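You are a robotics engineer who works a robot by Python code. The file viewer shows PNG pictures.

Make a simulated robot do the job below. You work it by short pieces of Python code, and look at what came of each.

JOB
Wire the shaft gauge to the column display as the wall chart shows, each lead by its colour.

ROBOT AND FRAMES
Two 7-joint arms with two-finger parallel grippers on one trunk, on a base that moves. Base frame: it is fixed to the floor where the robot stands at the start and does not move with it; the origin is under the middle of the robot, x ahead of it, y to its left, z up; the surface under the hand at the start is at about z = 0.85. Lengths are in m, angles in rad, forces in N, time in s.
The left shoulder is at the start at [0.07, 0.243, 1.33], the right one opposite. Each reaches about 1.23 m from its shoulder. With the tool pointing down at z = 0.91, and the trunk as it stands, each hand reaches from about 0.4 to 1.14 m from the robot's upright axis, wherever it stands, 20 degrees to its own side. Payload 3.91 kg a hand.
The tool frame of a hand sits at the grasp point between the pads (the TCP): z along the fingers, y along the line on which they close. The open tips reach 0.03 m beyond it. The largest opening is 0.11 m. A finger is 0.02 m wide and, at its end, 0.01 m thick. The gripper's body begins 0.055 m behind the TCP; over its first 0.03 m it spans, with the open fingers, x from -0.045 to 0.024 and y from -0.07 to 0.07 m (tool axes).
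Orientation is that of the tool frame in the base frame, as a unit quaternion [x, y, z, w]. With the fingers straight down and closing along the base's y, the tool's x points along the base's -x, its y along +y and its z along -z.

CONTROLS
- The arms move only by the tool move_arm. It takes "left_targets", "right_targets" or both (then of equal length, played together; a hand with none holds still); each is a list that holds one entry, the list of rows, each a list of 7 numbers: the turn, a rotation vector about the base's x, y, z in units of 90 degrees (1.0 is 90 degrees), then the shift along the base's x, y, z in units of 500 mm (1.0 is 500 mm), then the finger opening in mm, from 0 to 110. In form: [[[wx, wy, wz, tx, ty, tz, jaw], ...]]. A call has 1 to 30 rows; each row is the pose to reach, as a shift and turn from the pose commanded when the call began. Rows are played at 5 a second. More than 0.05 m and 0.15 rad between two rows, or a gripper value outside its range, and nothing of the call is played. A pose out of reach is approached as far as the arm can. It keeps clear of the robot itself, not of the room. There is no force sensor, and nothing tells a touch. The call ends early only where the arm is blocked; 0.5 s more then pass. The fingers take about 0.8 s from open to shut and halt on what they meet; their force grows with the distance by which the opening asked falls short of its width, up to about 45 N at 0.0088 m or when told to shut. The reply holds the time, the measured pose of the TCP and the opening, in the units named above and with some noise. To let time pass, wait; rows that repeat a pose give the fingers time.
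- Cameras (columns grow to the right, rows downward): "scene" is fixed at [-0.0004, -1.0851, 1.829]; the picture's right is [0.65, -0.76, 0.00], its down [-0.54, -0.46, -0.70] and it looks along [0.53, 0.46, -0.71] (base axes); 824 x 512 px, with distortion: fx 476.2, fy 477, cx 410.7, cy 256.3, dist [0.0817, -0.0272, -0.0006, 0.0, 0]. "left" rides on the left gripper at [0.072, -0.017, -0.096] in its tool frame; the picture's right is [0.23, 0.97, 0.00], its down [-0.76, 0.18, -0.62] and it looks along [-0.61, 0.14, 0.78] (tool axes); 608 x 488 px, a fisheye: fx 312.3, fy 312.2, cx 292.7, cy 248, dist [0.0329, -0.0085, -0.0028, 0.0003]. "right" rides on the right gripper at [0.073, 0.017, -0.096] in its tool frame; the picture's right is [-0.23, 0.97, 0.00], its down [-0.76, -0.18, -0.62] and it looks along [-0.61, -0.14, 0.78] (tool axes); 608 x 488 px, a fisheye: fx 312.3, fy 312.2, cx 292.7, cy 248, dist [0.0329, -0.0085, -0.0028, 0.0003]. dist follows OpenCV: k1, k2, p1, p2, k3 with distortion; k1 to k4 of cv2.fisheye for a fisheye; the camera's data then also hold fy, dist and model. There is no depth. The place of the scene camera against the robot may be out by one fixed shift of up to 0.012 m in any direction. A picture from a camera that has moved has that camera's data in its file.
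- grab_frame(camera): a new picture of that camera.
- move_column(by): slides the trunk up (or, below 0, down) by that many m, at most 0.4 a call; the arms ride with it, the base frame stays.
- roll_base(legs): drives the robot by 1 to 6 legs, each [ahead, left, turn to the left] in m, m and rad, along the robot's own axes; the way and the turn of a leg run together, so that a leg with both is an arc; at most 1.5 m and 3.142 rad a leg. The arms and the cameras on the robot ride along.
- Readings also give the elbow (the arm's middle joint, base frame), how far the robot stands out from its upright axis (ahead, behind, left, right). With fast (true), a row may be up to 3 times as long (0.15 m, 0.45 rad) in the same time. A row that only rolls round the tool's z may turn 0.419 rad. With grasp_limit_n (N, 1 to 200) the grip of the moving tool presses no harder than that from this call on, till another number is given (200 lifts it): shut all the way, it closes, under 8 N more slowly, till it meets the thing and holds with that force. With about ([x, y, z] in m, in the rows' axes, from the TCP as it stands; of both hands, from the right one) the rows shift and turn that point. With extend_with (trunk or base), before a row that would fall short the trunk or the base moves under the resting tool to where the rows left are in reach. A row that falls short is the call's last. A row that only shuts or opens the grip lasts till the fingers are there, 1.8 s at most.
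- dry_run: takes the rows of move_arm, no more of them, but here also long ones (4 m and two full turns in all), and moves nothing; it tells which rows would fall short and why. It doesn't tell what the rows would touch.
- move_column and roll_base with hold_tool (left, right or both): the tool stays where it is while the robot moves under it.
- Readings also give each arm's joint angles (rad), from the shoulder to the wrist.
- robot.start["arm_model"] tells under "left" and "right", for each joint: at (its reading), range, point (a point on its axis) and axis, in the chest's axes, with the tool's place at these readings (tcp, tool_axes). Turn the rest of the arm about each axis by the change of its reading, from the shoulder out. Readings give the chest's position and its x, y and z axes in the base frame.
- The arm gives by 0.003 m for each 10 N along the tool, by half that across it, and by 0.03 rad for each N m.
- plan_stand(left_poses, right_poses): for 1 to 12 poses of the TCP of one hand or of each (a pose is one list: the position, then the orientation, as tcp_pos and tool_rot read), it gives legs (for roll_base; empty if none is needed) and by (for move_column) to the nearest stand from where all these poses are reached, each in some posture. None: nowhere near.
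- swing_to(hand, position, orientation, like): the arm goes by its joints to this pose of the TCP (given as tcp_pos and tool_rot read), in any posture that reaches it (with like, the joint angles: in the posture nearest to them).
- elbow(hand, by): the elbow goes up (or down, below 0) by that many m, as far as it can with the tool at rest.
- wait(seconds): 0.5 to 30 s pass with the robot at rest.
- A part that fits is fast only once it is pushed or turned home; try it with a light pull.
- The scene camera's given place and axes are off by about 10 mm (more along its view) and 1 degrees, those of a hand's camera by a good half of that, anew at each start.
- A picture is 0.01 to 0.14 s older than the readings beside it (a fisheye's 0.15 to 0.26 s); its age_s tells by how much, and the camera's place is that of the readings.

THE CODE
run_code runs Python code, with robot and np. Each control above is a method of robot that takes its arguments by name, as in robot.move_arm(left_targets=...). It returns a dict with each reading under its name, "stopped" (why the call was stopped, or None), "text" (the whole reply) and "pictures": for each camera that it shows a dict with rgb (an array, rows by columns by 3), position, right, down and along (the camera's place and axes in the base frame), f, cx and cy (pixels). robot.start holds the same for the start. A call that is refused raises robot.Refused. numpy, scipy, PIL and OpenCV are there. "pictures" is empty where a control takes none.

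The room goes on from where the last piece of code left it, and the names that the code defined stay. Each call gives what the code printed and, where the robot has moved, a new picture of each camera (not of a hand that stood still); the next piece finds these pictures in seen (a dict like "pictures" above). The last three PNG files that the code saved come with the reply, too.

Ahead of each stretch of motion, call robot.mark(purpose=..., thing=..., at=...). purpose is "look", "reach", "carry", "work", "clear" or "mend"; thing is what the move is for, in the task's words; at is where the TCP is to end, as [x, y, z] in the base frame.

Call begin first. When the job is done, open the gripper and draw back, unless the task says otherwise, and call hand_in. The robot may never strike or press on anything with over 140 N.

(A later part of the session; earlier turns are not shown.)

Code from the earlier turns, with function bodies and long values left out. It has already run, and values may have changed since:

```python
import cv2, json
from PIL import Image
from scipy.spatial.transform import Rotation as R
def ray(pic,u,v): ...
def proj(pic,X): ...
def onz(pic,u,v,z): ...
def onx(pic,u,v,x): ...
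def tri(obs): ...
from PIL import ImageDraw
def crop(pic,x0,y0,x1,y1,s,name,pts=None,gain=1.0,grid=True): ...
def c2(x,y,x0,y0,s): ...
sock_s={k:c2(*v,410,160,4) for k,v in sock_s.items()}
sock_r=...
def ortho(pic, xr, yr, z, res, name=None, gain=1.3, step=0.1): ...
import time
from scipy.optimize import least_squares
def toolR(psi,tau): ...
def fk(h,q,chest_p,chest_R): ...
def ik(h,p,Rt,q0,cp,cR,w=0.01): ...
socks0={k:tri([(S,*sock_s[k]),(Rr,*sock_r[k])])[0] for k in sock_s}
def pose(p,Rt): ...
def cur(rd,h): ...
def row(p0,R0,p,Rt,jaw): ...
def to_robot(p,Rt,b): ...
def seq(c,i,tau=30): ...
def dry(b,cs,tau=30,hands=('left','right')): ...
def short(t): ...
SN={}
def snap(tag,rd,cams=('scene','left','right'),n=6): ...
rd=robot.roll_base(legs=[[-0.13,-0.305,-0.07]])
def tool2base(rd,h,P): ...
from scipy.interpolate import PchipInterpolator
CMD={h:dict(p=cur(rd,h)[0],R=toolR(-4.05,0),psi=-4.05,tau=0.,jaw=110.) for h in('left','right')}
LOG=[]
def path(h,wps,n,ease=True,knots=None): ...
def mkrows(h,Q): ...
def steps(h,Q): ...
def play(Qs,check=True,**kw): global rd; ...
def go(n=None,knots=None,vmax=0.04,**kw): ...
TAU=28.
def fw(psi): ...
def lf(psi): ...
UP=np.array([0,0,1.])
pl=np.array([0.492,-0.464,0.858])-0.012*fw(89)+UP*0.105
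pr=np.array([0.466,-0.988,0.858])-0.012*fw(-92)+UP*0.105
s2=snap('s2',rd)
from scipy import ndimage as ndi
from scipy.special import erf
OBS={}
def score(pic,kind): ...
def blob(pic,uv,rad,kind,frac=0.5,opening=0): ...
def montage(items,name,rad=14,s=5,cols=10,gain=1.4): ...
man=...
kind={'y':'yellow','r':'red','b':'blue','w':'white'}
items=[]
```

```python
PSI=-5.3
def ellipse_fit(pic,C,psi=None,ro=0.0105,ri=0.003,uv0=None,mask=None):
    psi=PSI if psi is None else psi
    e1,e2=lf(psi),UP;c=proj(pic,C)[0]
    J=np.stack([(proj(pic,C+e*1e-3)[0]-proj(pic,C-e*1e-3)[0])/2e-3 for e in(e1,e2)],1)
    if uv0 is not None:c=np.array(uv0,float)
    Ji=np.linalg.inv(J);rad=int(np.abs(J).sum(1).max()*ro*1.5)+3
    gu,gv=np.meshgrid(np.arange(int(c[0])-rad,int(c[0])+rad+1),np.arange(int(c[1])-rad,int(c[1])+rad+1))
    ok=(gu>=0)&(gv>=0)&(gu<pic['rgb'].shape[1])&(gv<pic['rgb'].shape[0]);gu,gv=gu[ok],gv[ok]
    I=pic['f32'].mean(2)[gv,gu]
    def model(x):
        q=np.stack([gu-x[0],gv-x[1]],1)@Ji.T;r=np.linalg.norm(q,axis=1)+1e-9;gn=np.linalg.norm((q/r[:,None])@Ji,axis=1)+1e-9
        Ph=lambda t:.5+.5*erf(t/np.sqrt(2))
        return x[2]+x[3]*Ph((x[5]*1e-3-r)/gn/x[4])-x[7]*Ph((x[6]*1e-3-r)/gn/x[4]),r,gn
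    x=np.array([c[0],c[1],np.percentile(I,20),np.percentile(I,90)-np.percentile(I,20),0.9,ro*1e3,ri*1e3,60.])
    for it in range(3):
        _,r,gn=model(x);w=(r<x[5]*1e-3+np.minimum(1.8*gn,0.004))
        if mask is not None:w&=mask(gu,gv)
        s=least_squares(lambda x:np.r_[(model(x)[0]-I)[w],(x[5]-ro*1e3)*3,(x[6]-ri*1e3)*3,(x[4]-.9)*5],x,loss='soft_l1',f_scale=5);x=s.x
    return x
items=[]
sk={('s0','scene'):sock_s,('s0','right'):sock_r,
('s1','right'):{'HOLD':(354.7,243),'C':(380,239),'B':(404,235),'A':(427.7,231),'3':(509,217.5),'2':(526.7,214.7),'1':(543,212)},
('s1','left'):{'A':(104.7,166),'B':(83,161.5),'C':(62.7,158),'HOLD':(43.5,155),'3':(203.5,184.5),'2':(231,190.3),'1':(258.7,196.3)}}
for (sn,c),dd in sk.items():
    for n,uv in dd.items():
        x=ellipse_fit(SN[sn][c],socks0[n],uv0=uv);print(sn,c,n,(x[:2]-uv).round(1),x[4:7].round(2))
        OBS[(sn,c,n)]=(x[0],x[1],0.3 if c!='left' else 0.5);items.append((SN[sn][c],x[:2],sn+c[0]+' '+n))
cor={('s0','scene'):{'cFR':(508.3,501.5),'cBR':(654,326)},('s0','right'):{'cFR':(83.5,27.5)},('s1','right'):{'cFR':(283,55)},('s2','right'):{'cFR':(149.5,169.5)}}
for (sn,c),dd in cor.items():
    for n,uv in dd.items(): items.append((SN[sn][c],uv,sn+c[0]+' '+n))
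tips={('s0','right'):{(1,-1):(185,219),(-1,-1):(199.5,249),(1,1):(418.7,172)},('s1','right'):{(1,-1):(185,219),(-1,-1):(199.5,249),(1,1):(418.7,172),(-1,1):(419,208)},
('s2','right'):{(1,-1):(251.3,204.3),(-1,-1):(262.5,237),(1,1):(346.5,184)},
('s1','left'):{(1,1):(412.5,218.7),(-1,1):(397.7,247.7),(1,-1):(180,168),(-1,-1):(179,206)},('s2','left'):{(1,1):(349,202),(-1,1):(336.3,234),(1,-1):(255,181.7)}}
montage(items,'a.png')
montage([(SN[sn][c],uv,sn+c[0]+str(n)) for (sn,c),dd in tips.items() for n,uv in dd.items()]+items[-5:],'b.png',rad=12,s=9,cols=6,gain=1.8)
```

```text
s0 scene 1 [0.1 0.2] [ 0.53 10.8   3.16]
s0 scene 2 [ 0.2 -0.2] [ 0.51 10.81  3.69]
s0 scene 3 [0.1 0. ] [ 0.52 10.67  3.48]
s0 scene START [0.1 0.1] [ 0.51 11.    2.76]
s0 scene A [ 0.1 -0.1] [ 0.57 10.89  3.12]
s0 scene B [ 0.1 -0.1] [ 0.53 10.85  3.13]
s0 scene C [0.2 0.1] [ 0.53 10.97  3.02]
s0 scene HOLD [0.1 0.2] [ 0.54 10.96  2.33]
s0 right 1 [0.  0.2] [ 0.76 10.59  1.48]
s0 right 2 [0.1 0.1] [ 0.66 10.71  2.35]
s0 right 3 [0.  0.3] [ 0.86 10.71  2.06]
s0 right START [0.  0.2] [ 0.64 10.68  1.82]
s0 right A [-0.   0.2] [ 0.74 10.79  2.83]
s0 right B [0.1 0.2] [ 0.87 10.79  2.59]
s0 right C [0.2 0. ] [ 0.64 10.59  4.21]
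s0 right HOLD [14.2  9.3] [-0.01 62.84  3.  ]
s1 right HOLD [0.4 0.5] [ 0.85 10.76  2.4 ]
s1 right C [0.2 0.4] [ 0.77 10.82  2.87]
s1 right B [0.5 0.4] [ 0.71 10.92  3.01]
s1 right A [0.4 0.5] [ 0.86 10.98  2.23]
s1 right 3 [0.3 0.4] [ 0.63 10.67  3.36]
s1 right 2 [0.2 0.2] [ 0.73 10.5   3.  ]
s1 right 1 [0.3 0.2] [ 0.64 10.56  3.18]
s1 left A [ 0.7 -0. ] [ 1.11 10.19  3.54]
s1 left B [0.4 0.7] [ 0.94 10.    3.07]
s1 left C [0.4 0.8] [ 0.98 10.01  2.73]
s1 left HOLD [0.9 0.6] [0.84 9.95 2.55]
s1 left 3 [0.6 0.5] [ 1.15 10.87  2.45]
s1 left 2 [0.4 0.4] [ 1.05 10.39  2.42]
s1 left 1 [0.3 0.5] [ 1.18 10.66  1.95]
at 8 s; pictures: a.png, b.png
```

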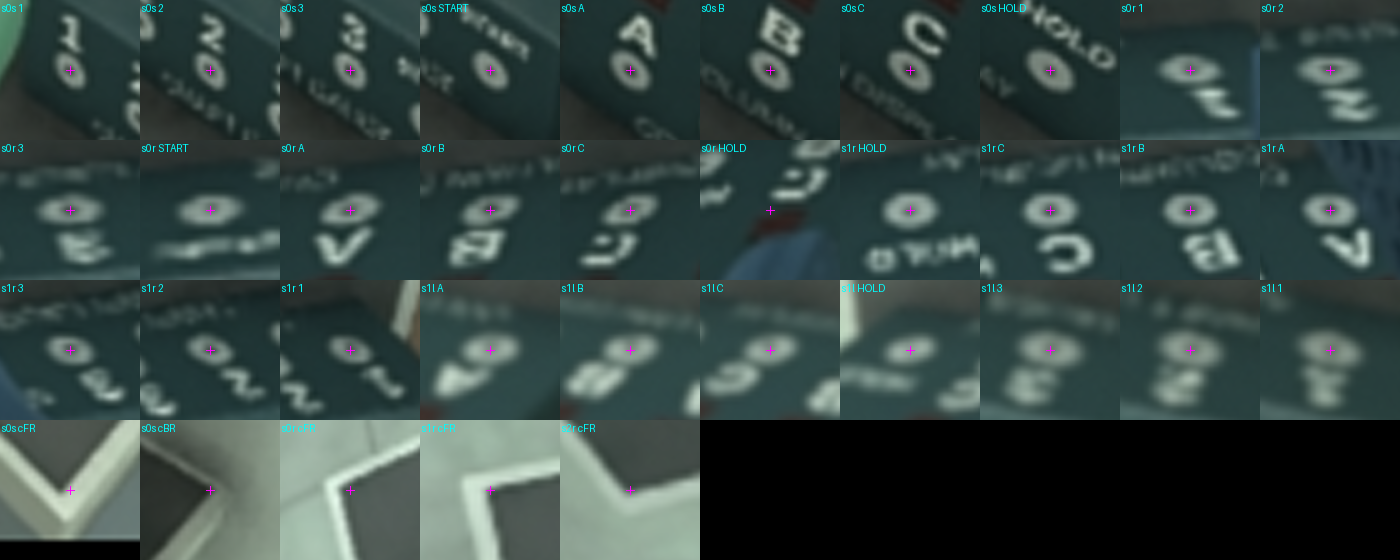

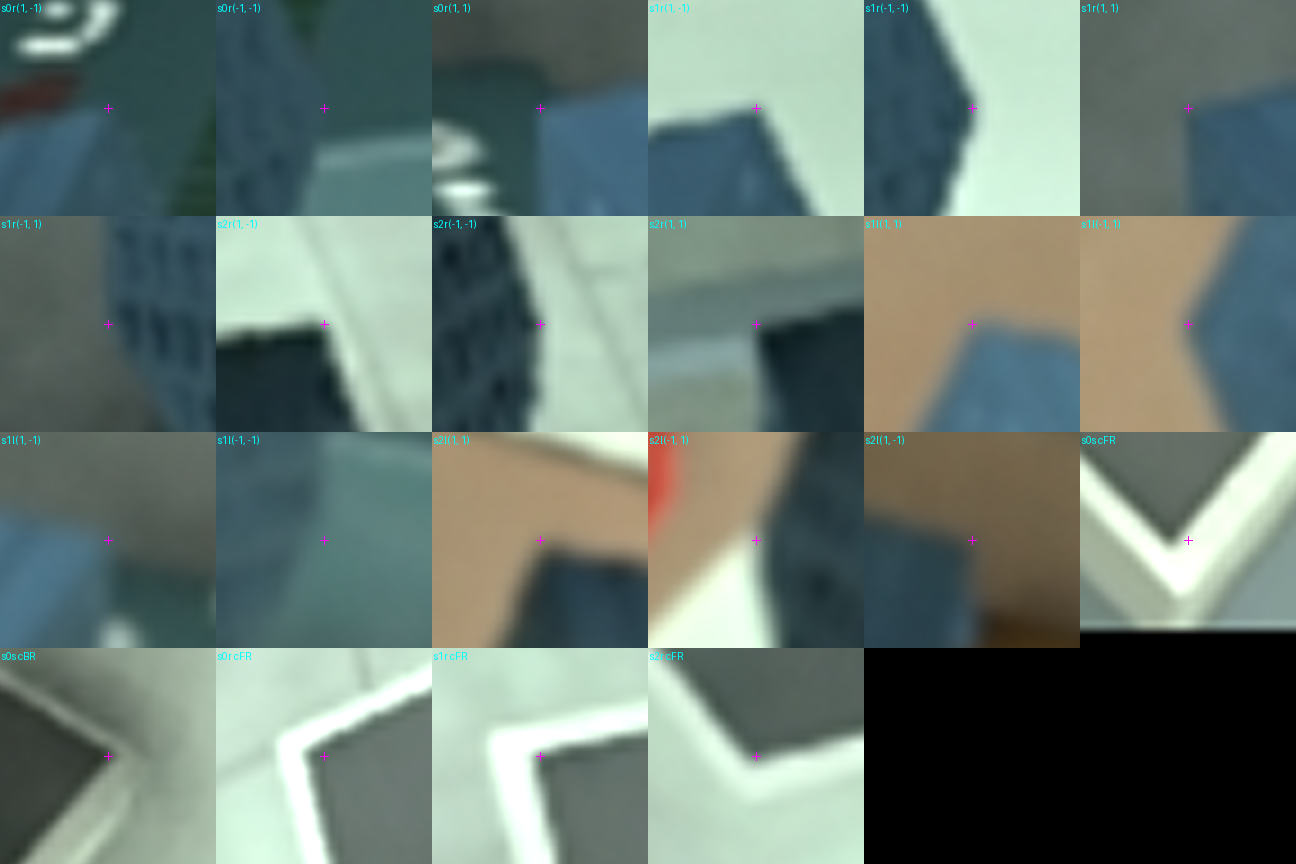

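```python
OBS[('s0','right','HOLD')]=(sock_r['HOLD'][0]+.1,sock_r['HOLD'][1]+.15,0.5)
for k,uv in {('s0','scene'):(506.3,502.1),('s0','right'):(81.2,27.1),('s1','right'):(282.3,54.8),('s2','right'):(149.1,170.4)}.items(): OBS[k+('cFR',)]=(*uv,0.5)
for k in [('s2','left','lab1'),('s2','left','lab2'),('s2','left','bR'),('s1','left','lugG1'),('s0','left','lugG1'),('s0','right','lugD0')]: OBS.pop(k,None)
TIPS=[('right',0.11,(1,-1),(185.2,218.6)),('right',0.11,(-1,-1),(199.5,249.3)),('right',0.11,(1,1),(418.7,171.8)),('right',0.11,(-1,1),(419,209)),
('right',0.042,(1,-1),(251.3,203.9)),('right',0.042,(-1,-1),(262.5,237.5)),('right',0.042,(1,1),(346.4,184)),
('left',0.11,(1,1),(412.5,218.4)),('left',0.11,(-1,1),(397.5,247.9)),('left',0.11,(1,-1),(180,168)),
('left',0.042,(1,1),(349,202.4)),('left',0.042,(-1,1),(336.3,234.5)),('left',0.042,(1,-1),(255,181.7))]
def camR(pic):
    U,_,V=np.linalg.svd(np.stack([pic['right'],pic['down'],pic['along']],1));return U@V
def setpose(pic,p,Rc):
    q=dict(pic);q['position']=p;q['right'],q['down'],q['along']=Rc.T;return q
def nominal():
    M={}
    for h in('left','right'):
        ps=[];Rs=[]
        for s in SN.values():
            if h in s:
                p,Rt=cur(s['rd'],h);ps.append(Rt.T@(s[h]['position']-p));Rs.append(Rt.T@camR(s[h]))
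        pn=np.array([0.0723,-0.017,-0.096]) if h=='left' else np.array([0.0727,0.017,-0.096])
        M[h]=((np.sum(ps,0)+6*pn)/(len(ps)+6),R.from_matrix(np.array(Rs)).mean().as_matrix(),np.mean(ps,0),np.std(ps,0))
    return M
NOM=nominal();print({h:NOM[h][2:] for h in NOM})
# plug outline
ANG=np.linspace(0,2*np.pi,48,endpoint=False)
def cyl_pts(C,a,r,Lb):
    a=a/np.linalg.norm(a);e1=np.cross(UP,a);e1/=np.linalg.norm(e1);e2=np.cross(a,e1)
    ring=r*(np.outer(np.cos(ANG),e1)+np.outer(np.sin(ANG),e2))
    return np.vstack([C-a*Lb/2+ring,C+a*Lb/2+ring])
def hull_sd(uvh,pts):
    H=cv2.convexHull(uvh.astype(np.float32),returnPoints=False)[:,0];Hh=uvh[H];e=np.roll(Hh,-1,0)-Hh
    n=np.stack([e[:,1],-e[:,0]],1);n/=np.linalg.norm(n,axis=1)[:,None]+1e-12
    if ((Hh.mean(0)-Hh[0])@n[0])>0:n=-n
    return (np.einsum('pij,ij->pi',pts[:,None,:]-Hh[None],n)).max(1)
def outline(pic,uv,kind,rad=45,frac=0.35,close=3):
    sc=score(pic,kind).astype(np.float32);u,v=uv;k=4
    gu,gv=np.meshgrid(np.arange(u-rad,u+rad,1/k),np.arange(v-rad,v+rad,1/k))
    w=cv2.remap(sc,gu.astype(np.float32),gv.astype(np.float32),cv2.INTER_CUBIC)
    pk=np.median(w[np.hypot(gu-u,gv-v)<6]);bg=np.percentile(w,40)
    lab,n=ndi.label(w>bg+frac*(pk-bg));m=lab==lab[rad*k,rad*k]
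    c=max(cv2.findContours(m.astype(np.uint8),cv2.RETR_EXTERNAL,cv2.CHAIN_APPROX_NONE)[0],key=len)[:,0]
    pts=np.stack([gu[c[:,1],c[:,0]],gv[c[:,1],c[:,0]]],1)
    sd=hull_sd(pts,pts);return pts[sd>-0.5][::6]
OUT={('s2','right','yR'):outline(s2['right'],(278,102),'yellow'),('s2','left','yL'):outline(s2['left'],(319,96),'yellow')}
def BA(verbose=True,vs=(0.0004,0.0015)):
    global CAL,PTS,BAX
    names=sorted({k[2] for k in OBS}|{k[2] for k in OUT});views=sorted({k[:2] for k in list(OBS)+list(OUT) if k[1]!='scene'})
    cyl=sorted({k[2] for k in OUT})
    x0={'scene':np.zeros(6),'left':np.zeros(6),'right':np.zeros(6),'odo':np.zeros(3),'tip':np.zeros(3),'plug':np.array([0.0075,0.03]),'zt':np.array([0.85]),'panel':np.array([-5.3,0.054,0.9,-5.3,0.054,0.9])}
    for v in views:x0[v]=np.zeros(6)
    for n in names:
        if 'PTS' in globals() and n in PTS:x0['P'+n]=PTS[n].copy()
        else:
            ob=[(SN[k[0]][k[1]],*OBS[k][:2]) for k in OBS if k[2]==n];x0['P'+n]=tri(ob)[0] if len(ob)>1 else onz(*ob[0],0.86)
    for n in cyl:x0['A'+n]=np.array([90. if n[1]=='L' else -90.])
    if 'BAX' in globals():
        for k in x0:
            if k in BAX:x0[k]=BAX[k].copy()
    keys=list(x0);ix=np.cumsum([0]+[len(x0[k]) for k in keys]);un=lambda x:{k:x[ix[i]:ix[i+1]] for i,k in enumerate(keys)}
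    base={(s,c):(SN[s][c]['position'],camR(SN[s][c])) for s,c in {k[:2] for k in list(OBS)+list(OUT)}}
    def cam(X,s,c):
        p,Rc=base[(s,c)];d=X[c];p=p+Rc@d[:3];Rc=Rc@R.from_rotvec(d[3:]).as_matrix()
        if c!='scene':
            d=X[(s,c)];p=p+d[:3];Rc=R.from_rotvec(d[3:]).as_matrix()@Rc
            if s=='s0':Rz=R.from_rotvec([0,0,X['odo'][2]]).as_matrix();p=Rz@p+[*X['odo'][:2],0];Rc=Rz@Rc
        return setpose(SN[s][c],p,Rc)
    grp={}
    for k in OBS:grp.setdefault(k[:2],[]).append(k[2])
    def res(x,detail=False):
        X=un(x);r=[];D={};cams={k:cam(X,*k) for k in base}
        for k,ns in grp.items():
            o=np.array([OBS[k+(n,)] for n in ns]);e=proj(cams[k],[X['P'+n] for n in ns])-o[:,:2];r.append((e/o[:,2:]).ravel());D[k]=dict(zip(ns,e.round(1).tolist()))
        for k,pts in OUT.items():
            e=hull_sd(proj(cams[k[:2]],cyl_pts(X['P'+k[2]],fw(X['A'+k[2]][0]),*X['plug'])),pts);r.append(e/0.4*np.sqrt(8/len(e)));D[k]=round(e.std(),2)
        for h,j,(sx,sy),uv in TIPS:
            p,Rc=NOM[h][:2];d=X[h];c=setpose(SN['s0'][h],p+Rc@d[:3],Rc@R.from_rotvec(d[3:]).as_matrix())
            e=proj(c,[sx*(0.01+X['tip'][0]),sy*(j/2+X['tip'][1]),0.03+X['tip'][2]])[0]-uv;r.append(e/0.6);D[(h,j,sx,sy)]=e.round(1).tolist()
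        r.append(X['tip']/[0.001,0.0005,0.001]);r.append(X['scene']/([.012]*3+[.02]*3));r.append(X['odo']/[.003,.003,.003])
        for h in('left','right'):r.append(X[h]/([.004]*3+[.008]*3))
        for v in views:r.append(X[v]/([vs[0]]*3+[vs[1]]*3))
        for n in names:
            if len(n)==2 and n[1] in'LR':r.append([(X['P'+n][2]-X['zt'][0]-X['plug'][0])/0.0008])
        for j,ns in enumerate((['1','2','3','START'],['A','B','C','HOLD'])):
            ps,pitch,z=X['panel'][3*j:3*j+3];Q=np.array([X['P'+n] for n in ns]);c=Q.mean(0);c[2]=z
            r.append(((Q-c+np.outer(np.arange(4)-1.5,lf(ps))*pitch)/0.00015).ravel())
        r.append([(X['panel'][0]-X['panel'][3])/0.5])
        return (D,cams) if detail else np.concatenate(r)
    s=least_squares(res,np.concatenate([x0[k] for k in keys]),loss='soft_l1',f_scale=2,x_scale='jac',max_nfev=40)
    X=un(s.x);sd=un(np.sqrt(np.diag(np.linalg.pinv(s.jac.T@s.jac))));BAX=X;CAL={c:X[c] for c in('scene','left','right')};PTS={n:X['P'+n] for n in names}
    D,cams=res(s.x,True)
    print('cost',s.cost,len(s.fun))
    for k in keys:
        if verbose or not(isinstance(k,tuple)):print(k,X[k],'+-',sd[k])
    if verbose:
        for k,v in D.items():print(k,v)
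    return cams
CAMS=BA()
```

```text
{'left': (array([ 0.0732, -0.0174, -0.0948]), array([0.0004, 0.0006, 0.0007])), 'right': (array([ 0.0715,  0.0165, -0.0952]), array([0.0002, 0.0006, 0.0003]))}
cost 18.043159078959228 413
scene [ 0.004  -0.0019 -0.0033 -0.0107 -0.0045  0.0124] +- [0.0039 0.0049 0.0022 0.0038 0.0031 0.0024]
left [-0.0021 -0.0016  0.0016  0.0039 -0.001  -0.0065] +- [0.0004 0.0007 0.0008 0.0025 0.0025 0.0017]
right [-0.0055 -0.0021  0.0012  0.0106  0.0082  0.0028] +- [0.0003 0.0007 0.0008 0.0025 0.0019 0.0015]
odo [ 0.0012  0.0005 -0.0023] +- [0.0012 0.0014 0.0015]
tip [-0.0004  0.0007 -0.0001] +- [0.0001 0.0002 0.0009]
plug [0.0069 0.0263] +- [0.0001 0.0005]
zt [0.8515] +- [0.0015]
panel [-5.7748  0.0549  0.8939 -5.7994  0.0549  0.8936] +- [0.2336 0.0003 0.0019 0.225  0.0002 0.0018]
('s0', 'left') [ 0.0001 -0.      0.0001 -0.0001 -0.0006  0.0002] +- [0.0004 0.0004 0.0004 0.0014 0.0014 0.0014]
('s0', 'right') [-0.      0.      0.0001  0.0002  0.0001 -0.0005] +- [0.0004 0.0004 0.0004 0.0013 0.0013 0.0013]
('s1', 'left') [-0.      0.     -0.0002 -0.0002  0.0006 -0.0002] +- [0.0004 0.0004 0.0004 0.0013 0.0013 0.0013]
('s1', 'right') [ 0.      0.0001  0.      0.0006 -0.0001 -0.0003] +- [0.0004 0.0004 0.0004 0.0013 0.0013 0.0012]
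('s2', 'left') [-0.0002 -0.     -0.0001 -0.0004  0.0003  0.0005] +- [0.0004 0.0004 0.0004 0.0015 0.0015 0.0015]
('s2', 'right') [ 0.0001 -0.0001  0.     -0.0003 -0.0004  0.0003] +- [0.0004 0.0004 0.0004 0.0015 0.0015 0.0015]
P1 [ 0.7925 -0.4953  0.8939] +- [0.0011 0.0011 0.0019]
P2 [ 0.787  -0.55    0.8938] +- [0.001  0.001  0.0019]
P3 [ 0.7815 -0.6046  0.8938] +- [0.001  0.0009 0.0019]
PA [ 0.7599 -0.8182  0.8936] +- [0.001  0.0008 0.0018]
PB [ 0.7544 -0.8728  0.8936] +- [0.001  0.0008 0.0018]
PC [ 0.7488 -0.9274  0.8936] +- [0.001  0.0008 0.0018]
PHOLD [ 0.7433 -0.982   0.8936] +- [0.001  0.0008 0.0018]
PSTART [ 0.776  -0.6592  0.8939] +- [0.001  0.0009 0.0019]
PbL [0.7777 0.275  0.8585] +- [0.0022 0.0036 0.0016]
PbR [ 0.7247 -0.2431  0.8584] +- [0.0014 0.0017 0.0016]
PcFR [ 0.3449 -1.0183  0.8497] +- [0.001  0.0008 0.0013]
Plab0 [ 0.6775 -0.7558  0.8659] +- [0.0012 0.001  0.0025]
Plab1 [ 0.6203 -0.2294  0.8675] +- [0.0012 0.0016 0.0027]
Plab2 [ 0.6483 -0.0755  0.866 ] +- [0.0014 0.002  0.0029]
PlugD [ 0.805  -1.0443  0.862 ] +- [0.0112 0.0012 0.0133]
PlugG [ 0.8455 -0.7216  0.8523] +- [0.0027 0.0012 0.0041]
PrL [ 0.4641 -0.0735  0.8584] +- [0.0018 0.0026 0.0016]
PrR [ 0.4454 -0.5946  0.8584] +- [0.0015 0.0018 0.0017]
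Pscr1 [ 0.4749 -0.3022  0.8629] +- [0.0008 0.0013 0.0014]
Pscr2 [ 0.8448 -0.3392  0.8609] +- [0.0014 0.0015 0.0022]
PwL [0.5924 0.3516 0.8585] +- [0.0022 0.0039 0.0016]
PwR [ 0.5358 -0.1675  0.8585] +- [0.0015 0.0021 0.0016]
PyL [ 0.4868 -0.4658  0.8586] +- [0.0006 0.001  0.0015]
PyR [ 0.4599 -0.9869  0.8582] +- [0.0005 0.0009 0.0014]
AyL [86.9865] +- [0.7108]
AyR [-92.7914] +- [0.6959]
('s0', 'scene') {'yR': [0.0, -0.0], 'wR': [0.1, 0.2], 'wL': [0.2, 0.2], 'bL': [0.1, -0.1], 'rL': [0.0, 0.0], 'scr1': [-0.1, -0.1], 'lugG': [-0.1, 0.1], 'lugD': [-0.0, 0.1], 'lab0': [-0.1, 0.1], '1': [-0.0, -0.1], '2': [-0.0, -0.1], '3': [0.0, 0.0], 'START': [-0.0, 0.0], 'A': [0.0, 0.0], 'B': [0.0, 0.0], 'C': [0.1, 0.0], 'HOLD': [0.0, 0.1], 'cFR': [0.0, -0.3]}
('s1', 'scene') {'yL': [0.2, 0.2], 'rR': [-0.1, 0.0], 'bR': [0.1, -0.1], 'scr2': [-0.2, 0.0]}
('s0', 'right') {'yR': [0.6, -0.1], 'yL': [-0.1, -0.0], 'wR': [-0.0, -0.0], 'bR': [0.1, -0.0], 'scr2': [0.1, 0.1], 'lugG': [-0.0, 0.1], 'lab0': [0.1, 0.2], '1': [-0.0, 0.0], '2': [0.0, -0.0], '3': [-0.1, 0.0], 'START': [0.0, -0.0], 'A': [0.0, 0.0], 'B': [0.0, -0.1], 'C': [-0.1, 0.1], 'HOLD': [0.0, 0.0], 'cFR': [-0.4, -0.3]}
('s0', 'left') {'bR': [-0.1, -0.0], 'bL': [0.2, 0.0], 'wL': [0.4, 0.1], 'scr2': [-0.2, 0.2], 'lab1': [0.0, -0.1], 'lab2': [0.0, -0.0]}
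('s1', 'right') {'yR': [0.2, 0.0], 'yL': [-0.2, 0.1], 'rR': [-0.0, 0.0], 'lugD': [0.0, 0.0], 'scr2': [-0.2, -0.1], 'scr1': [0.1, 0.1], 'HOLD': [0.1, -0.0], 'C': [0.1, 0.0], 'B': [0.0, 0.0], 'A': [-0.0, 0.0], '3': [0.0, 0.0], '2': [-0.0, 0.0], '1': [-0.1, -0.0], 'cFR': [-0.0, -0.3]}
('s1', 'left') {'yR': [0.2, 0.2], 'yL': [0.2, 0.3], 'wR': [0.1, 0.1], 'wL': [-0.5, -0.1], 'bR': [0.1, -0.1], 'bL': [-0.3, -0.2], 'rL': [0.0, 0.0], 'scr1': [-0.1, 0.2], 'scr2': [0.1, -0.2], 'lab0': [-0.1, -0.1], 'lab1': [-0.1, 0.1], 'lab2': [-0.0, 0.0], 'A': [-0.0, -0.0], 'B': [0.1, -0.1], 'C': [0.0, -0.1], 'HOLD': [-0.1, 0.1], '3': [-0.0, -0.1], '2': [0.1, -0.1], '1': [0.0, -0.1]}
('s2', 'left') {'scr1': [0.1, -0.0]}
('s2', 'right') {'cFR': [0.2, -0.1]}
('s2', 'right', 'yR') 0.18
('s2', 'left', 'yL') 0.2
('right', 0.11, 1, -1) [-0.3, 0.6]
('right', 0.11, -1, -1) [0.5, 0.3]
('right', 0.11, 1, 1) [0.1, -0.0]
('right', 0.11, -1, 1) [0.1, -1.4]
('right', 0.042, 1, -1) [-0.3, -0.0]
('right', 0.042, -1, -1) [0.2, -0.5]
('right', 0.042, 1, 1) [-0.7, 0.6]
('left', 0.11, 1, 1) [0.5, -0.4]
('left', 0.11, -1, 1) [-0.3, 0.1]
('left', 0.11, 1, -1) [0.1, -0.1]
('left', 0.042, 1, 1) [-0.1, -0.2]
('left', 0.042, -1, 1) [-0.3, 0.6]
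('left', 0.042, 1, -1) [-0.2, 0.1]
at 8 s; pictures: none, as the robot has not moved
```

```python
def tcam(s,c):
    pic=SN[s][c] if isinstance(s,str) else s[c]
    Rc=camR(pic);d=CAL[c]
    return setpose(pic,pic['position']+Rc@d[:3],Rc@R.from_rotvec(d[3:]).as_matrix())
def vtool(s,h):
    pic=SN[s][h] if isinstance(s,str) else s[h]
    Rt=camR(pic)@NOM[h][1].T
    return pic['position']-Rt@NOM[h][0],Rt
def angles(Rt):
    psi=np.degrees(np.arctan2(-Rt[0,1],Rt[1,1]));z=Rt[:,2]
    return psi,np.degrees(np.arctan2(z@fw(psi),-z[2])),np.degrees(np.arcsin(Rt[2,1]))
def offs(s,h):
    p,Rt=vtool(s,h);a=angles(Rt);return p-CMD[h]['p'],a[0]-CMD[h]['psi'],a[1]-CMD[h]['tau'],a[2]
for h in('left','right'):print(h,offs('s2',h))
GF=0.0135;ZG=0.8842
def grasp_wp(s,h,P,psi,jaw=30):
    o=offs(s,h);p=np.array([P[0],P[1],ZG])-GF*fw(psi)
    return (p-o[0],psi-o[1],TAU-o[2],jaw)
wl=grasp_wp('s2','left',PTS['yL'],BAX['AyL'][0]);wr=grasp_wp('s2','right',PTS['yR'],BAX['AyR'][0]);print(wl,wr)
robot.mark(purpose='reach',thing='both plugs of the yellow lead',at=list(map(float,wr[0])))
go(n=7,left=[wl],right=[wr])
s3=snap('s3',rd)
for h in('left','right'):print(h,offs('s3',h))
for h,n,nm in(('left','yL','a.png'),('right','yR','b.png')):
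    crop(s3[h],220,120,380,280,6,nm,gain=1.8,pts=proj(tcam('s3',h),cyl_pts(PTS[n],fw(BAX['A'+n][0]),*BAX['plug'])[::4]))
```

```text
left (array([-0.0012,  0.0016,  0.0009]), np.float64(0.13151874736259117), np.float64(0.10031725835962035), np.float64(0.18069692521015096))
right (array([-0.002 ,  0.0021,  0.0016]), np.float64(-0.09714894672246999), np.float64(-0.1703947747787602), np.float64(-0.06311969202209408))
(array([ 0.4873, -0.4809,  0.8833]), np.float64(86.854969468658), np.float64(27.89968274164038), 30) (array([ 0.4625, -0.9754,  0.8826]), np.float64(-92.69422550963617), np.float64(28.17039477477876), 30)
rows 7
t 10.8 stopped None
left [ 0.4854 -0.479   0.8851] err mm [-1.9  1.9  1.8] rot err deg [ 0.02 -0.    0.14] jaw 0.0304 q [1.445, 0.08, -1.955, 1.625, -1.712, 1.669, 0.047] elbow [0.4835, -0.1009, 1.253]
right [ 0.4611 -0.9712  0.8822] err mm [-1.4  4.2 -0.4] rot err deg [-0.08 -0.06  0.12] jaw 0.0302 q [0.426, 1.19, -0.709, 1.841, 0.724, -1.663, 2.068] elbow [-0.0042, -1.0536, 1.145]
left (array([-0.0021,  0.0017,  0.0015]), np.float64(0.12979863332651576), np.float64(-0.10022941716570699), np.float64(0.1746387713958175))
right (array([-0.0006,  0.0015, -0.0001]), np.float64(-0.06131774989881933), np.float64(-0.006892998789975735), np.float64(-0.012781927607715017))
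at 11 s; pictures: scene, right, left, a.png, b.png
```

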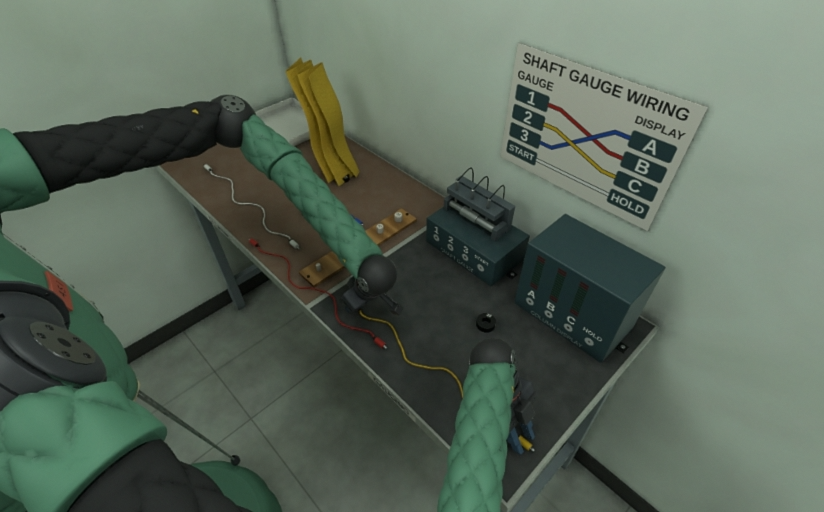

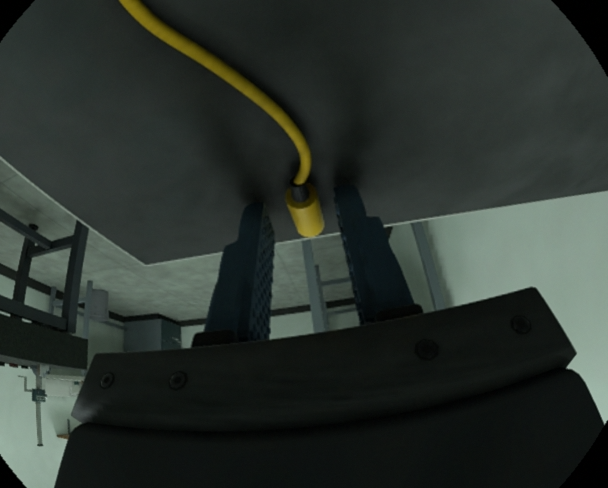

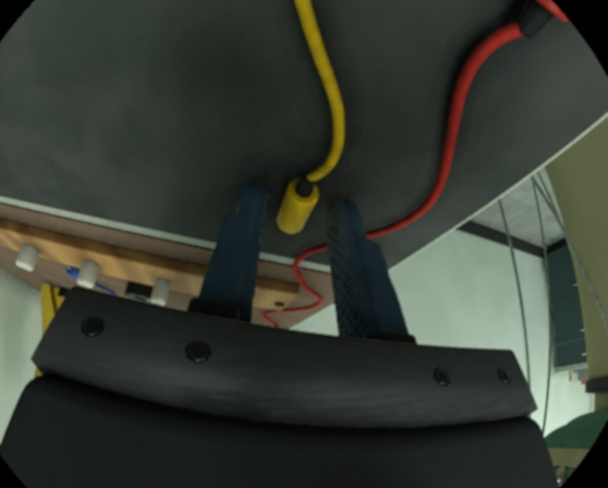

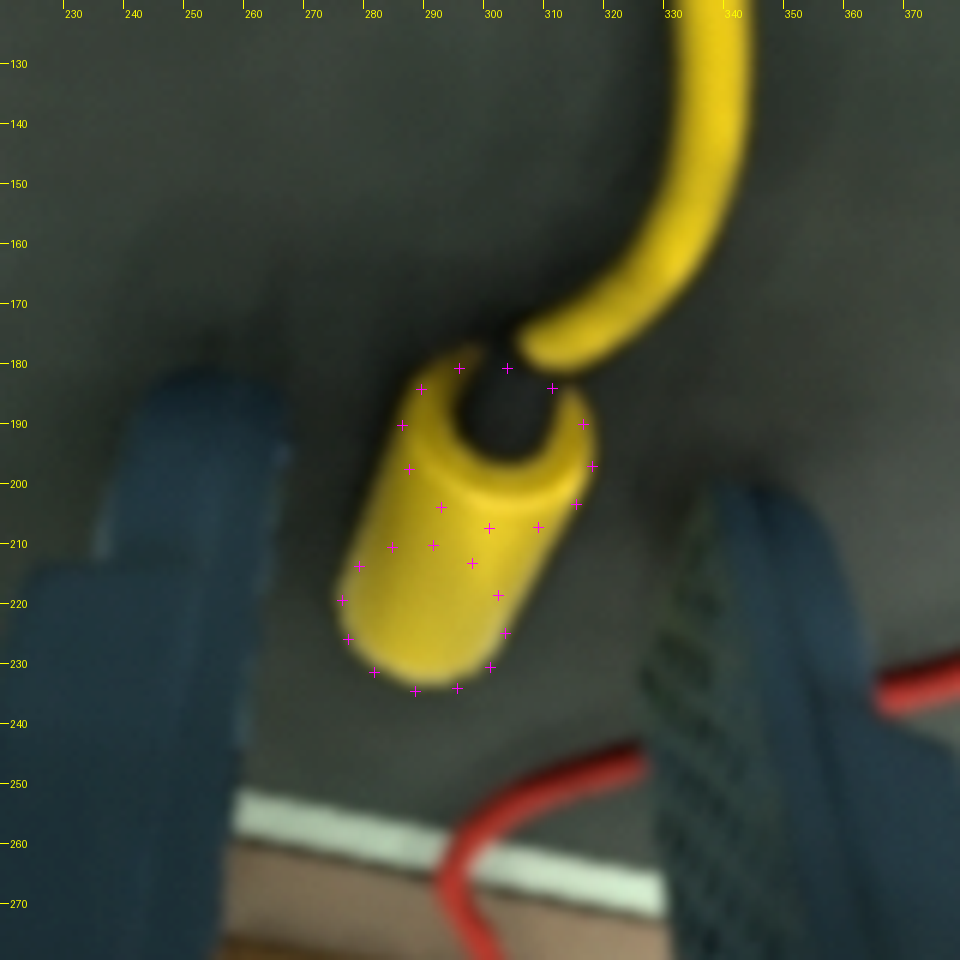

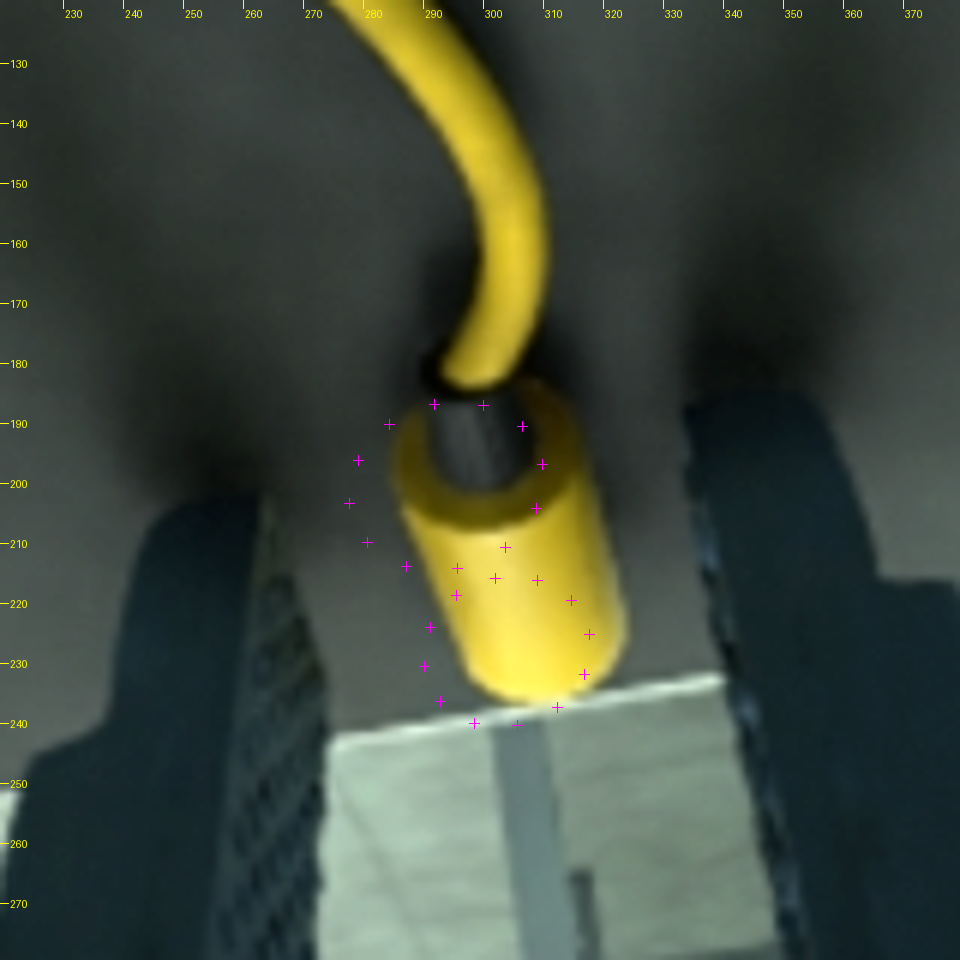

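```python
def edge_search(pic,pts,nrm,w=3.,sig=0.6):
    t=np.arange(-w-1,w+1.01,.25);G=pts[:,None,:]+t[None,:,None]*nrm[:,None,:];tg=np.stack([-nrm[:,1],nrm[:,0]],1)
    img=pic['f32'].astype(np.float32)
    I=np.mean([cv2.remap(img,(G+k*tg[:,None,:])[...,0].astype(np.float32),(G+k*tg[:,None,:])[...,1].astype(np.float32),cv2.INTER_CUBIC) for k in(-.7,0,.7)],0)
    I=np.concatenate([I.mean(2,keepdims=True)*0.8,(I-I.mean(2,keepdims=True))*1.2],2)
    g=np.linalg.norm(ndi.gaussian_filter1d(I,sig*4,axis=1,order=1,mode='nearest'),axis=2)*4
    gi=g[:,4:-4];k=gi.argmax(1)+4;ar=np.arange(len(k));a,b,c=g[ar,k-1],g[ar,k],g[ar,k+1]
    tt=t[k]+.25*np.clip(.5*(a-c)/np.minimum(a-2*b+c,-1e-6),-1,1)
    return pts+tt[:,None]*nrm,b,(np.abs(tt)<w-.2)
def cyl_samples(pic,C,a,r,Lb):
    a=a/np.linalg.norm(a);v=pic['position']-C;vp=v-(v@a)*a;D=np.linalg.norm(vp);e1=vp/D;e2=np.cross(a,e1);th=np.arccos(r/D)
    P=[];N=[];T=[]
    rad=lambda t:np.cos(t)*e1+np.sin(t)*e2
    for s in(-1,1):
        for l in np.linspace(-.4,.4,9):P.append(C+a*l*Lb+r*rad(s*th));N.append(rad(s*th));T.append(0)
    for t in np.linspace(-th*.9,th*.9,13):
        P.append(C+a*Lb/2+r*rad(t));N.append(np.cross(a,rad(t)));T.append(1)
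        P.append(C-a*Lb/2+r*rad(t));N.append(np.cross(a,rad(t)));T.append(2)
    P,N,T=np.array(P),np.array(N),np.array(T);uv=proj(pic,P)
    tg=np.where((T==0)[:,None],proj(pic,P+a*1e-4),proj(pic,P+N*1e-4))-uv;tg/=np.linalg.norm(tg,axis=1)[:,None]
    return uv,np.stack([-tg[:,1],tg[:,0]],1),T
def cyl_res(pic,C,a,r,Lb,E,T):
    uv=proj(pic,cyl_pts(C,a,r,Lb));e=hull_sd(uv,E)
    if (T==2).any():e[T==2]=hull_sd(uv[:48],E[T==2])
    return e
def axis(psi,el): return fw(psi)*np.cos(np.radians(el))+UP*np.sin(np.radians(el))
def fit_cyl(pic,C,psi,el=0.,r=0.007,Lb=0.03,sig=(.01,.01,.01,10,.01,1e-6,1e-6),ws=(7,4,2.5,2),sel=None,ming=3):
    x0=np.r_[C,psi,el,r,Lb];x=x0.copy()
    for w in ws:
        uv,n,T=cyl_samples(pic,x[:3],axis(*x[3:5]),*x[5:]);E,g,ok=edge_search(pic,uv,n,w);ok&=g>ming
        if sel is not None:ok&=sel(uv,T)
        E,T=E[ok],T[ok]
        s=least_squares(lambda x:np.r_[cyl_res(pic,x[:3],axis(*x[3:5]),*x[5:],E,T)/.3,(x-x0)/sig],x,loss='soft_l1',x_scale=[1e-3]*3+[1,1,1e-3,1e-3]);x=s.x
    e=cyl_res(pic,x[:3],axis(*x[3:5]),*x[5:],E,T);k=np.abs(e)<1.0
    return x,E[k],T[k],e
def show_fit(items,name,rad=40,s=7,gain=1.7):
    W=Image.new('RGB',(len(items)*2*rad*s,2*rad*s))
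    for i,(pic,uv,E,M) in enumerate(items):
        x0,y0=int(uv[0])-rad,int(uv[1])-rad
        a=np.clip(cv2.warpAffine(pic['f32'].astype(np.float32),np.array([[s,0,-x0*s],[0,s,-y0*s]],float),(2*rad*s,2*rad*s),flags=cv2.INTER_CUBIC)*gain,0,255).astype(np.uint8)
        im=Image.fromarray(a);d=ImageDraw.Draw(im)
        for P_,col in((M,(0,255,255)),(E,(255,0,255))):
            for u,v in P_:d.ellipse([(u-x0)*s-1.5,(v-y0)*s-1.5,(u-x0)*s+1.5,(v-y0)*s+1.5],fill=col)
        W.paste(im,(i*2*rad*s,0))
    W.save(name)
OUT={};it=[]
for s,h,n in(('s2','left','yL'),('s2','right','yR'),('s3','left','yL'),('s3','right','yR')):
    c=tcam(s,h);C=PTS[n]+([0.0027,0,0] if (s,h)==('s3','right') else 0)
    x,E,T,e=fit_cyl(c,C,BAX['A'+n][0],Lb=0.029,sig=(.01,.01,.001,10,.01,.001,.005),ws=(4,3,2,2));print(s,h,x,e.std().round(2),len(E))
    OUT[(s,h,n)]=(E,T);it.append((c,proj(c,x[:3])[0],E,proj(c,cyl_pts(x[:3],axis(*x[3:5]),*x[5:]))))
show_fit(it[:2],'a.png');show_fit(it[2:],'b.png')
montage([(s3['right'],(146,264),'cFR'),(s3['left'],(280,304),'scr1')],'c.png',rad=12,s=12,cols=2)
```

```text
s2 left [ 0.487  -0.4676  0.8586 87.0019 -0.      0.0068  0.0302] 0.43 39
s2 right [  0.46    -0.9853   0.8581 -93.1915  -0.       0.0069   0.028 ] 0.32 42
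s3 left [ 0.4873 -0.464   0.8586 86.2778  0.      0.0069  0.0195] 0.18 36
s3 right [  0.4634  -0.9841   0.8581 -92.7292   0.0001   0.0067   0.0271] 0.36 42
at 11 s; pictures: a.png, b.png, c.png
```

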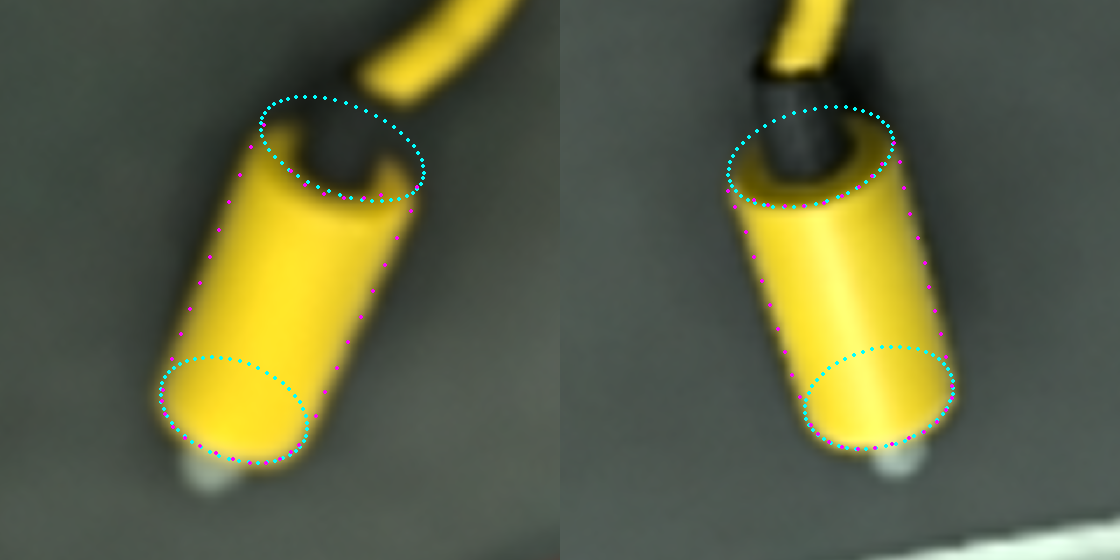

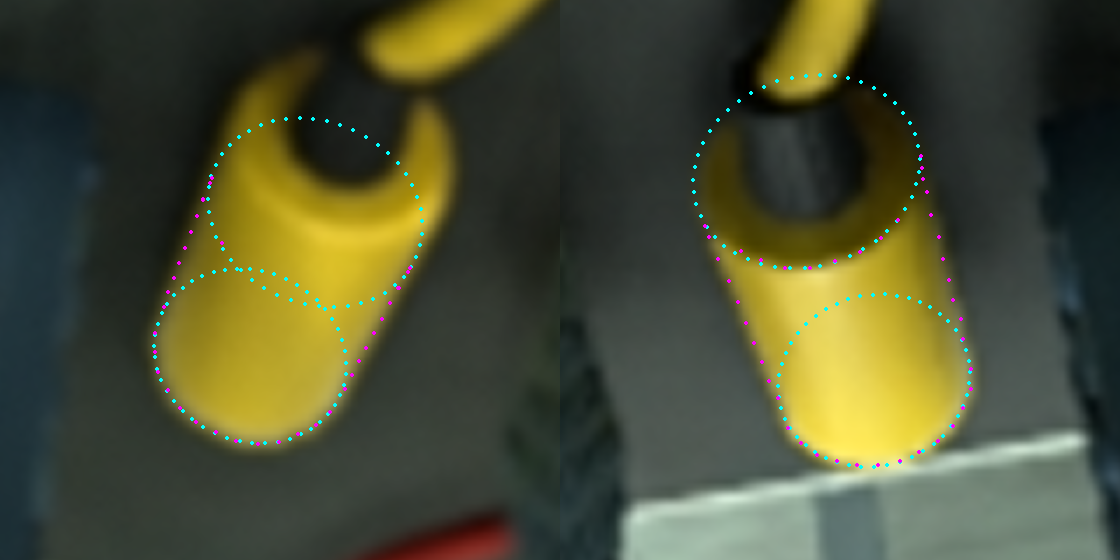

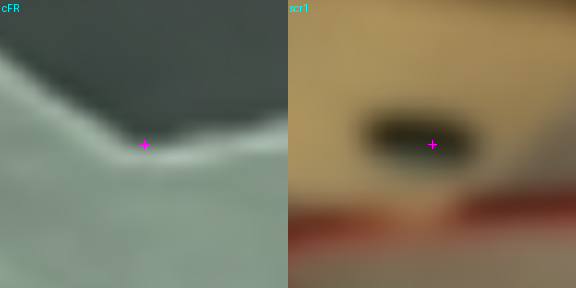

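```python
def cyl_samples(pic,C,a,r,Lb):
    a=a/np.linalg.norm(a);v=pic['position']-C;vp=v-(v@a)*a;D=np.linalg.norm(vp);e1=vp/D;e2=np.cross(a,e1);th=np.arccos(r/D)
    P=[];N=[];T=[]
    rad=lambda t:np.cos(t)*e1+np.sin(t)*e2
    for s in(-1,1):
        for l in np.linspace(-.4,.4,9):P.append(C+a*l*Lb+r*rad(s*th));N.append(rad(s*th));T.append(0)
        for t in(1.05,1.2,1.35):P.append(C-a*Lb/2+r*rad(s*th*t));N.append(np.cross(a,rad(s*th*t)));T.append(1)
    for t in np.linspace(-th*.9,th*.9,13):
        P.append(C+a*Lb/2+r*rad(t));N.append(np.cross(a,rad(t)));T.append(1)
        P.append(C-a*Lb/2+r*rad(t));N.append(np.cross(a,rad(t)));T.append(2)
    P,N,T=np.array(P),np.array(N),np.array(T);uv=proj(pic,P)
    tg=np.where((T==0)[:,None],proj(pic,P+a*1e-4),proj(pic,P+N*1e-4))-uv;tg/=np.linalg.norm(tg,axis=1)[:,None]
    return uv,np.stack([-tg[:,1],tg[:,0]],1),T
OUT={};it=[]
for s,h,n,C in(('s2','left','yL',[0.487,-0.4665,0.8586]),('s2','right','yR',[0.46,-0.9853,0.8581]),('s3','left','yL',[0.4873,-0.4685,0.8586]),('s3','right','yR',[0.4634,-0.9841,0.8581])):
    c=tcam(s,h)
    x,E,T,e=fit_cyl(c,np.array(C),BAX['A'+n][0],Lb=0.028,r=0.0069,sig=(.01,.01,.01,10,.01,.00001,.00001),ws=(2.5,1.5,1.5),ming=1.5);print(s,h,x,e.std().round(2),len(E))
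    OUT[(s,h,n)]=(E,T);it.append((c,proj(c,x[:3])[0],E,proj(c,cyl_pts(x[:3],axis(*x[3:5]),*x[5:]))))
show_fit(it[:2],'a.png');show_fit(it[2:],'b.png')
OBS[('s3','right','cFR')]=(145.3,264.2,0.7);OBS[('s3','left','scr1')]=(278.8,303.5,0.6)
def BA(verbose=True,vs=(0.0006,0.0015),show=None):
    global CAL,PTS,BAX,NOM
    names=sorted({k[2] for k in OBS}|{k[2] for k in OUT});views=sorted({k[:2] for k in list(OBS)+list(OUT) if k[1]!='scene'})
    cyl=sorted({k[2] for k in OUT})
    x0={'scene':np.zeros(6),'left':np.zeros(6),'right':np.zeros(6),'nomleft':np.zeros(6),'nomright':np.zeros(6),'odo':np.zeros(3),'tip':np.zeros(3),'plug':np.array([0.007,0.028]),'zt':np.array([0.85]),'panel':np.array([-5.3,0.054,0.9,-5.3,0.054,0.9])}
    for v in views:x0[v]=np.zeros(6)
    for n in names:
        if n in PTS:x0['P'+n]=PTS[n].copy()
        else:
            ob=[(tcam(k[0],k[1]),*OBS[k][:2]) for k in OBS if k[2]==n];x0['P'+n]=tri(ob)[0] if len(ob)>1 else onz(*ob[0],0.86)
    for n in cyl:x0['A'+n]=np.array([87. if n[1]=='L' else -93.])
    for k in x0:
        if k in BAX:x0[k]=BAX[k].copy()
    keys=list(x0);ix=np.cumsum([0]+[len(x0[k]) for k in keys]);un=lambda x:{k:x[ix[i]:ix[i+1]] for i,k in enumerate(keys)}
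    base={(s,c):(SN[s][c]['position'],camR(SN[s][c])) for s,c in {k[:2] for k in list(OBS)+list(OUT)}}
    rv=lambda v:cv2.Rodrigues(np.array(v,float))[0]
    def cam(X,s,c):
        p,Rc=base[(s,c)];d=X[c];p=p+Rc@d[:3];Rc=Rc@rv(d[3:])
        if c!='scene':
            d=X[(s,c)];p=p+d[:3];Rc=rv(d[3:])@Rc
            if s=='s0':Rz=rv([0,0,X['odo'][2]]);p=Rz@p+[*X['odo'][:2],0];Rc=Rz@Rc
        return setpose(SN[s][c],p,Rc)
    grp={}
    for k in OBS:grp.setdefault(k[:2],[]).append(k[2])
    def res(x,detail=False):
        X=un(x);r=[];D={};cams={k:cam(X,*k) for k in base}
        for k,ns in grp.items():
            o=np.array([OBS[k+(n,)] for n in ns]);e=proj(cams[k],[X['P'+n] for n in ns])-o[:,:2];r.append((e/o[:,2:]).ravel())
            if detail:D[k]=dict(zip(ns,e.round(1).tolist()))
        for k,(E,T) in OUT.items():
            e=cyl_res(cams[k[:2]],X['P'+k[2]],fw(X['A'+k[2]][0]),*X['plug'],E,T);r.append(e/0.3*np.sqrt(10/len(e)));D[k]=round(e.std(),2)
        tc={}
        for h in('left','right'):
            p,Rc=NOM0[h][:2];p=p+X['nom'+h][:3];Rc=rv(X['nom'+h][3:])@Rc;d=X[h];tc[h]=setpose(SN['s0'][h],p+Rc@d[:3],Rc@rv(d[3:]));r.append(X['nom'+h]/([.001]*3+[.002]*3))
        for h,j,(sx,sy),uv in TIPS:
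            e=proj(tc[h],[sx*(0.01+X['tip'][0]),sy*(j/2+X['tip'][1]),0.03+X['tip'][2]])[0]-uv;r.append(e/0.6);D[(h,j,sx,sy)]=e.round(1).tolist()
        r.append(X['tip']/[0.001,0.0005,0.001]);r.append(X['scene']/([.012]*3+[.02]*3));r.append(X['odo']/[.003,.003,.003])
        for h in('left','right'):r.append(X[h]/([.004]*3+[.008]*3))
        for v in views:r.append(X[v]/([vs[0]]*3+[vs[1]]*3))
        for n in names:
            if len(n)==2 and n[1] in'LR':r.append([(X['P'+n][2]-X['zt'][0]-X['plug'][0])/0.0005])
        for j,ns in enumerate((['1','2','3','START'],['A','B','C','HOLD'])):
            ps,pitch,z=X['panel'][3*j:3*j+3];Q=np.array([X['P'+n] for n in ns]);c=Q.mean(0);c[2]=z
            r.append(((Q-c+np.outer(np.arange(4)-1.5,lf(ps))*pitch)/0.00015).ravel())
        r.append([(X['panel'][0]-X['panel'][3])/0.3])
        return (D,cams) if detail else np.concatenate(r)
    s=least_squares(res,np.concatenate([x0[k] for k in keys]),loss='soft_l1',f_scale=2,x_scale='jac',max_nfev=15)
    X=un(s.x);sd=un(np.sqrt(np.diag(np.linalg.pinv(s.jac.T@s.jac))));BAX=X;CAL={c:X[c] for c in('scene','left','right')};PTS={n:X['P'+n] for n in names}
    NOM={h:(NOM0[h][0]+X['nom'+h][:3],rv(X['nom'+h][3:])@NOM0[h][1]) for h in('left','right')}
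    D,cams=res(s.x,True)
    print('cost',round(s.cost,1),len(s.fun))
    for k in keys:
        if verbose or (not isinstance(k,tuple) and k[0]!='P') or (show and (k in show or k[0] in show)):print(k,X[k],'+-',sd[k])
    for k,v in D.items():
        if show and k[0] in show:print(k,v)
    return cams
NOM0=NOM
t0=time.time();CAMS=BA(False,show=['s2','s3','PyL','PyR','P2','PC']);print(time.time()-t0)
def cam2tool(c,h):
    # tool pose from a true camera pose
    d=CAL[h];Rc=camR(c)@R.from_rotvec(d[3:]).as_matrix().T;p=c['position']-Rc@d[:3];Rt=Rc@NOM[h][1].T
    return p-Rt@NOM[h][0],Rt
for h,n in(('left','yL'),('right','yR')):
    p,Rt=cam2tool(CAMS[('s3',h)],h);a=angles(Rt);d=PTS[n]-p;print(h,a,'plug fwd,left,up mm',np.array([d@fw(a[0]),d@lf(a[0]),d[2]])*1e3)
```

```text
s2 left [ 0.4867 -0.4638  0.8556 86.7656 -0.0003  0.0069  0.028 ] 0.27 39
s2 right [  0.4598  -0.986    0.8573 -92.9873   0.0004   0.0069   0.028 ] 0.3 48
s3 left [ 0.4869 -0.4647  0.857  86.6861 -0.0016  0.0069  0.028 ] 0.36 44
s3 right [  0.4628  -0.9885   0.8555 -92.7929   0.0004   0.0069   0.028 ] 0.3 48
cost 39.6 484
scene [ 0.0054 -0.0023 -0.0036 -0.0109 -0.0054  0.0114] +- [0.004  0.005  0.0022 0.0039 0.0032 0.0027]
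left [-0.0018 -0.0021  0.0014  0.0017 -0.0009 -0.0075] +- [0.0009 0.0012 0.001  0.0029 0.0025 0.002 ]
right [-0.0052 -0.0011  0.0013  0.0115  0.0079  0.0023] +- [0.0009 0.0012 0.0009 0.0028 0.002  0.0018]
nomleft [-0.0002 -0.0003 -0.0002 -0.     -0.0003  0.0003] +- [0.0008 0.0008 0.0008 0.0019 0.002  0.0018]
nomright [ 0.0008 -0.0002  0.0003  0.0004  0.0007 -0.0012] +- [0.0008 0.0008 0.0008 0.0019 0.002  0.0019]
odo [ 0.0008  0.0002 -0.0015] +- [0.0013 0.0015 0.0015]
tip [-0.0004  0.0008 -0.0001] +- [0.0001 0.0002 0.0009]
plug [0.0069 0.0276] +- [0.0001 0.0002]
zt [0.8506] +- [0.0013]
panel [-5.7032  0.055   0.8934 -5.7201  0.0549  0.8934] +- [0.2302 0.0003 0.002  0.2245 0.0002 0.0019]
('s2', 'left') [-0.     -0.0001 -0.     -0.0004  0.     -0.0001] +- [0.0005 0.0005 0.0005 0.0014 0.0015 0.0014]
('s2', 'right') [ 0.0012 -0.0005 -0.0004  0.0003 -0.0012  0.0006] +- [0.0008 0.0006 0.0005 0.0014 0.0016 0.0015]
('s3', 'left') [ 0.0001  0.0001 -0.      0.0006 -0.0001  0.0003] +- [0.0004 0.0005 0.0005 0.0014 0.0015 0.0014]
('s3', 'right') [-0.0017  0.0004  0.0003  0.0001  0.0005 -0.0008] +- [0.0008 0.0005 0.0005 0.0014 0.0015 0.0015]
P2 [ 0.7879 -0.5496  0.8934] +- [0.0011 0.0011 0.002 ]
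PC [ 0.75   -0.9275  0.8934] +- [0.0011 0.001  0.0019]
PyL [ 0.4868 -0.4657  0.8574] +- [0.0009 0.0009 0.0013]
PyR [ 0.4613 -0.9872  0.8574] +- [0.0009 0.0009 0.0013]
AyL [86.8365] +- [0.2881]
AyR [-92.9116] +- [0.2874]
('s2', 'left') {'scr1': [-0.0, -0.2]}
('s2', 'right') {'cFR': [0.1, -0.2]}
('s3', 'right') {'cFR': [-0.1, 0.0]}
('s3', 'left') {'scr1': [0.3, 0.2]}
('s2', 'left', 'yL') 0.18
('s2', 'right', 'yR') 0.34
('s3', 'left', 'yL') 0.26
('s3', 'right', 'yR') 0.31
11.2079439163208
left (np.float64(87.01531075655494), np.float64(27.819737186754526), np.float64(0.16520817654279266)) plug fwd,left,up mm [ 13.5279  -1.0537 -27.1485]
right (np.float64(-92.85034390331137), np.float64(28.20197006688668), np.float64(0.011090259544547076)) plug fwd,left,up mm [ 12.9802   1.6518 -26.0989]
at 11 s; pictures: a.png, b.png
```

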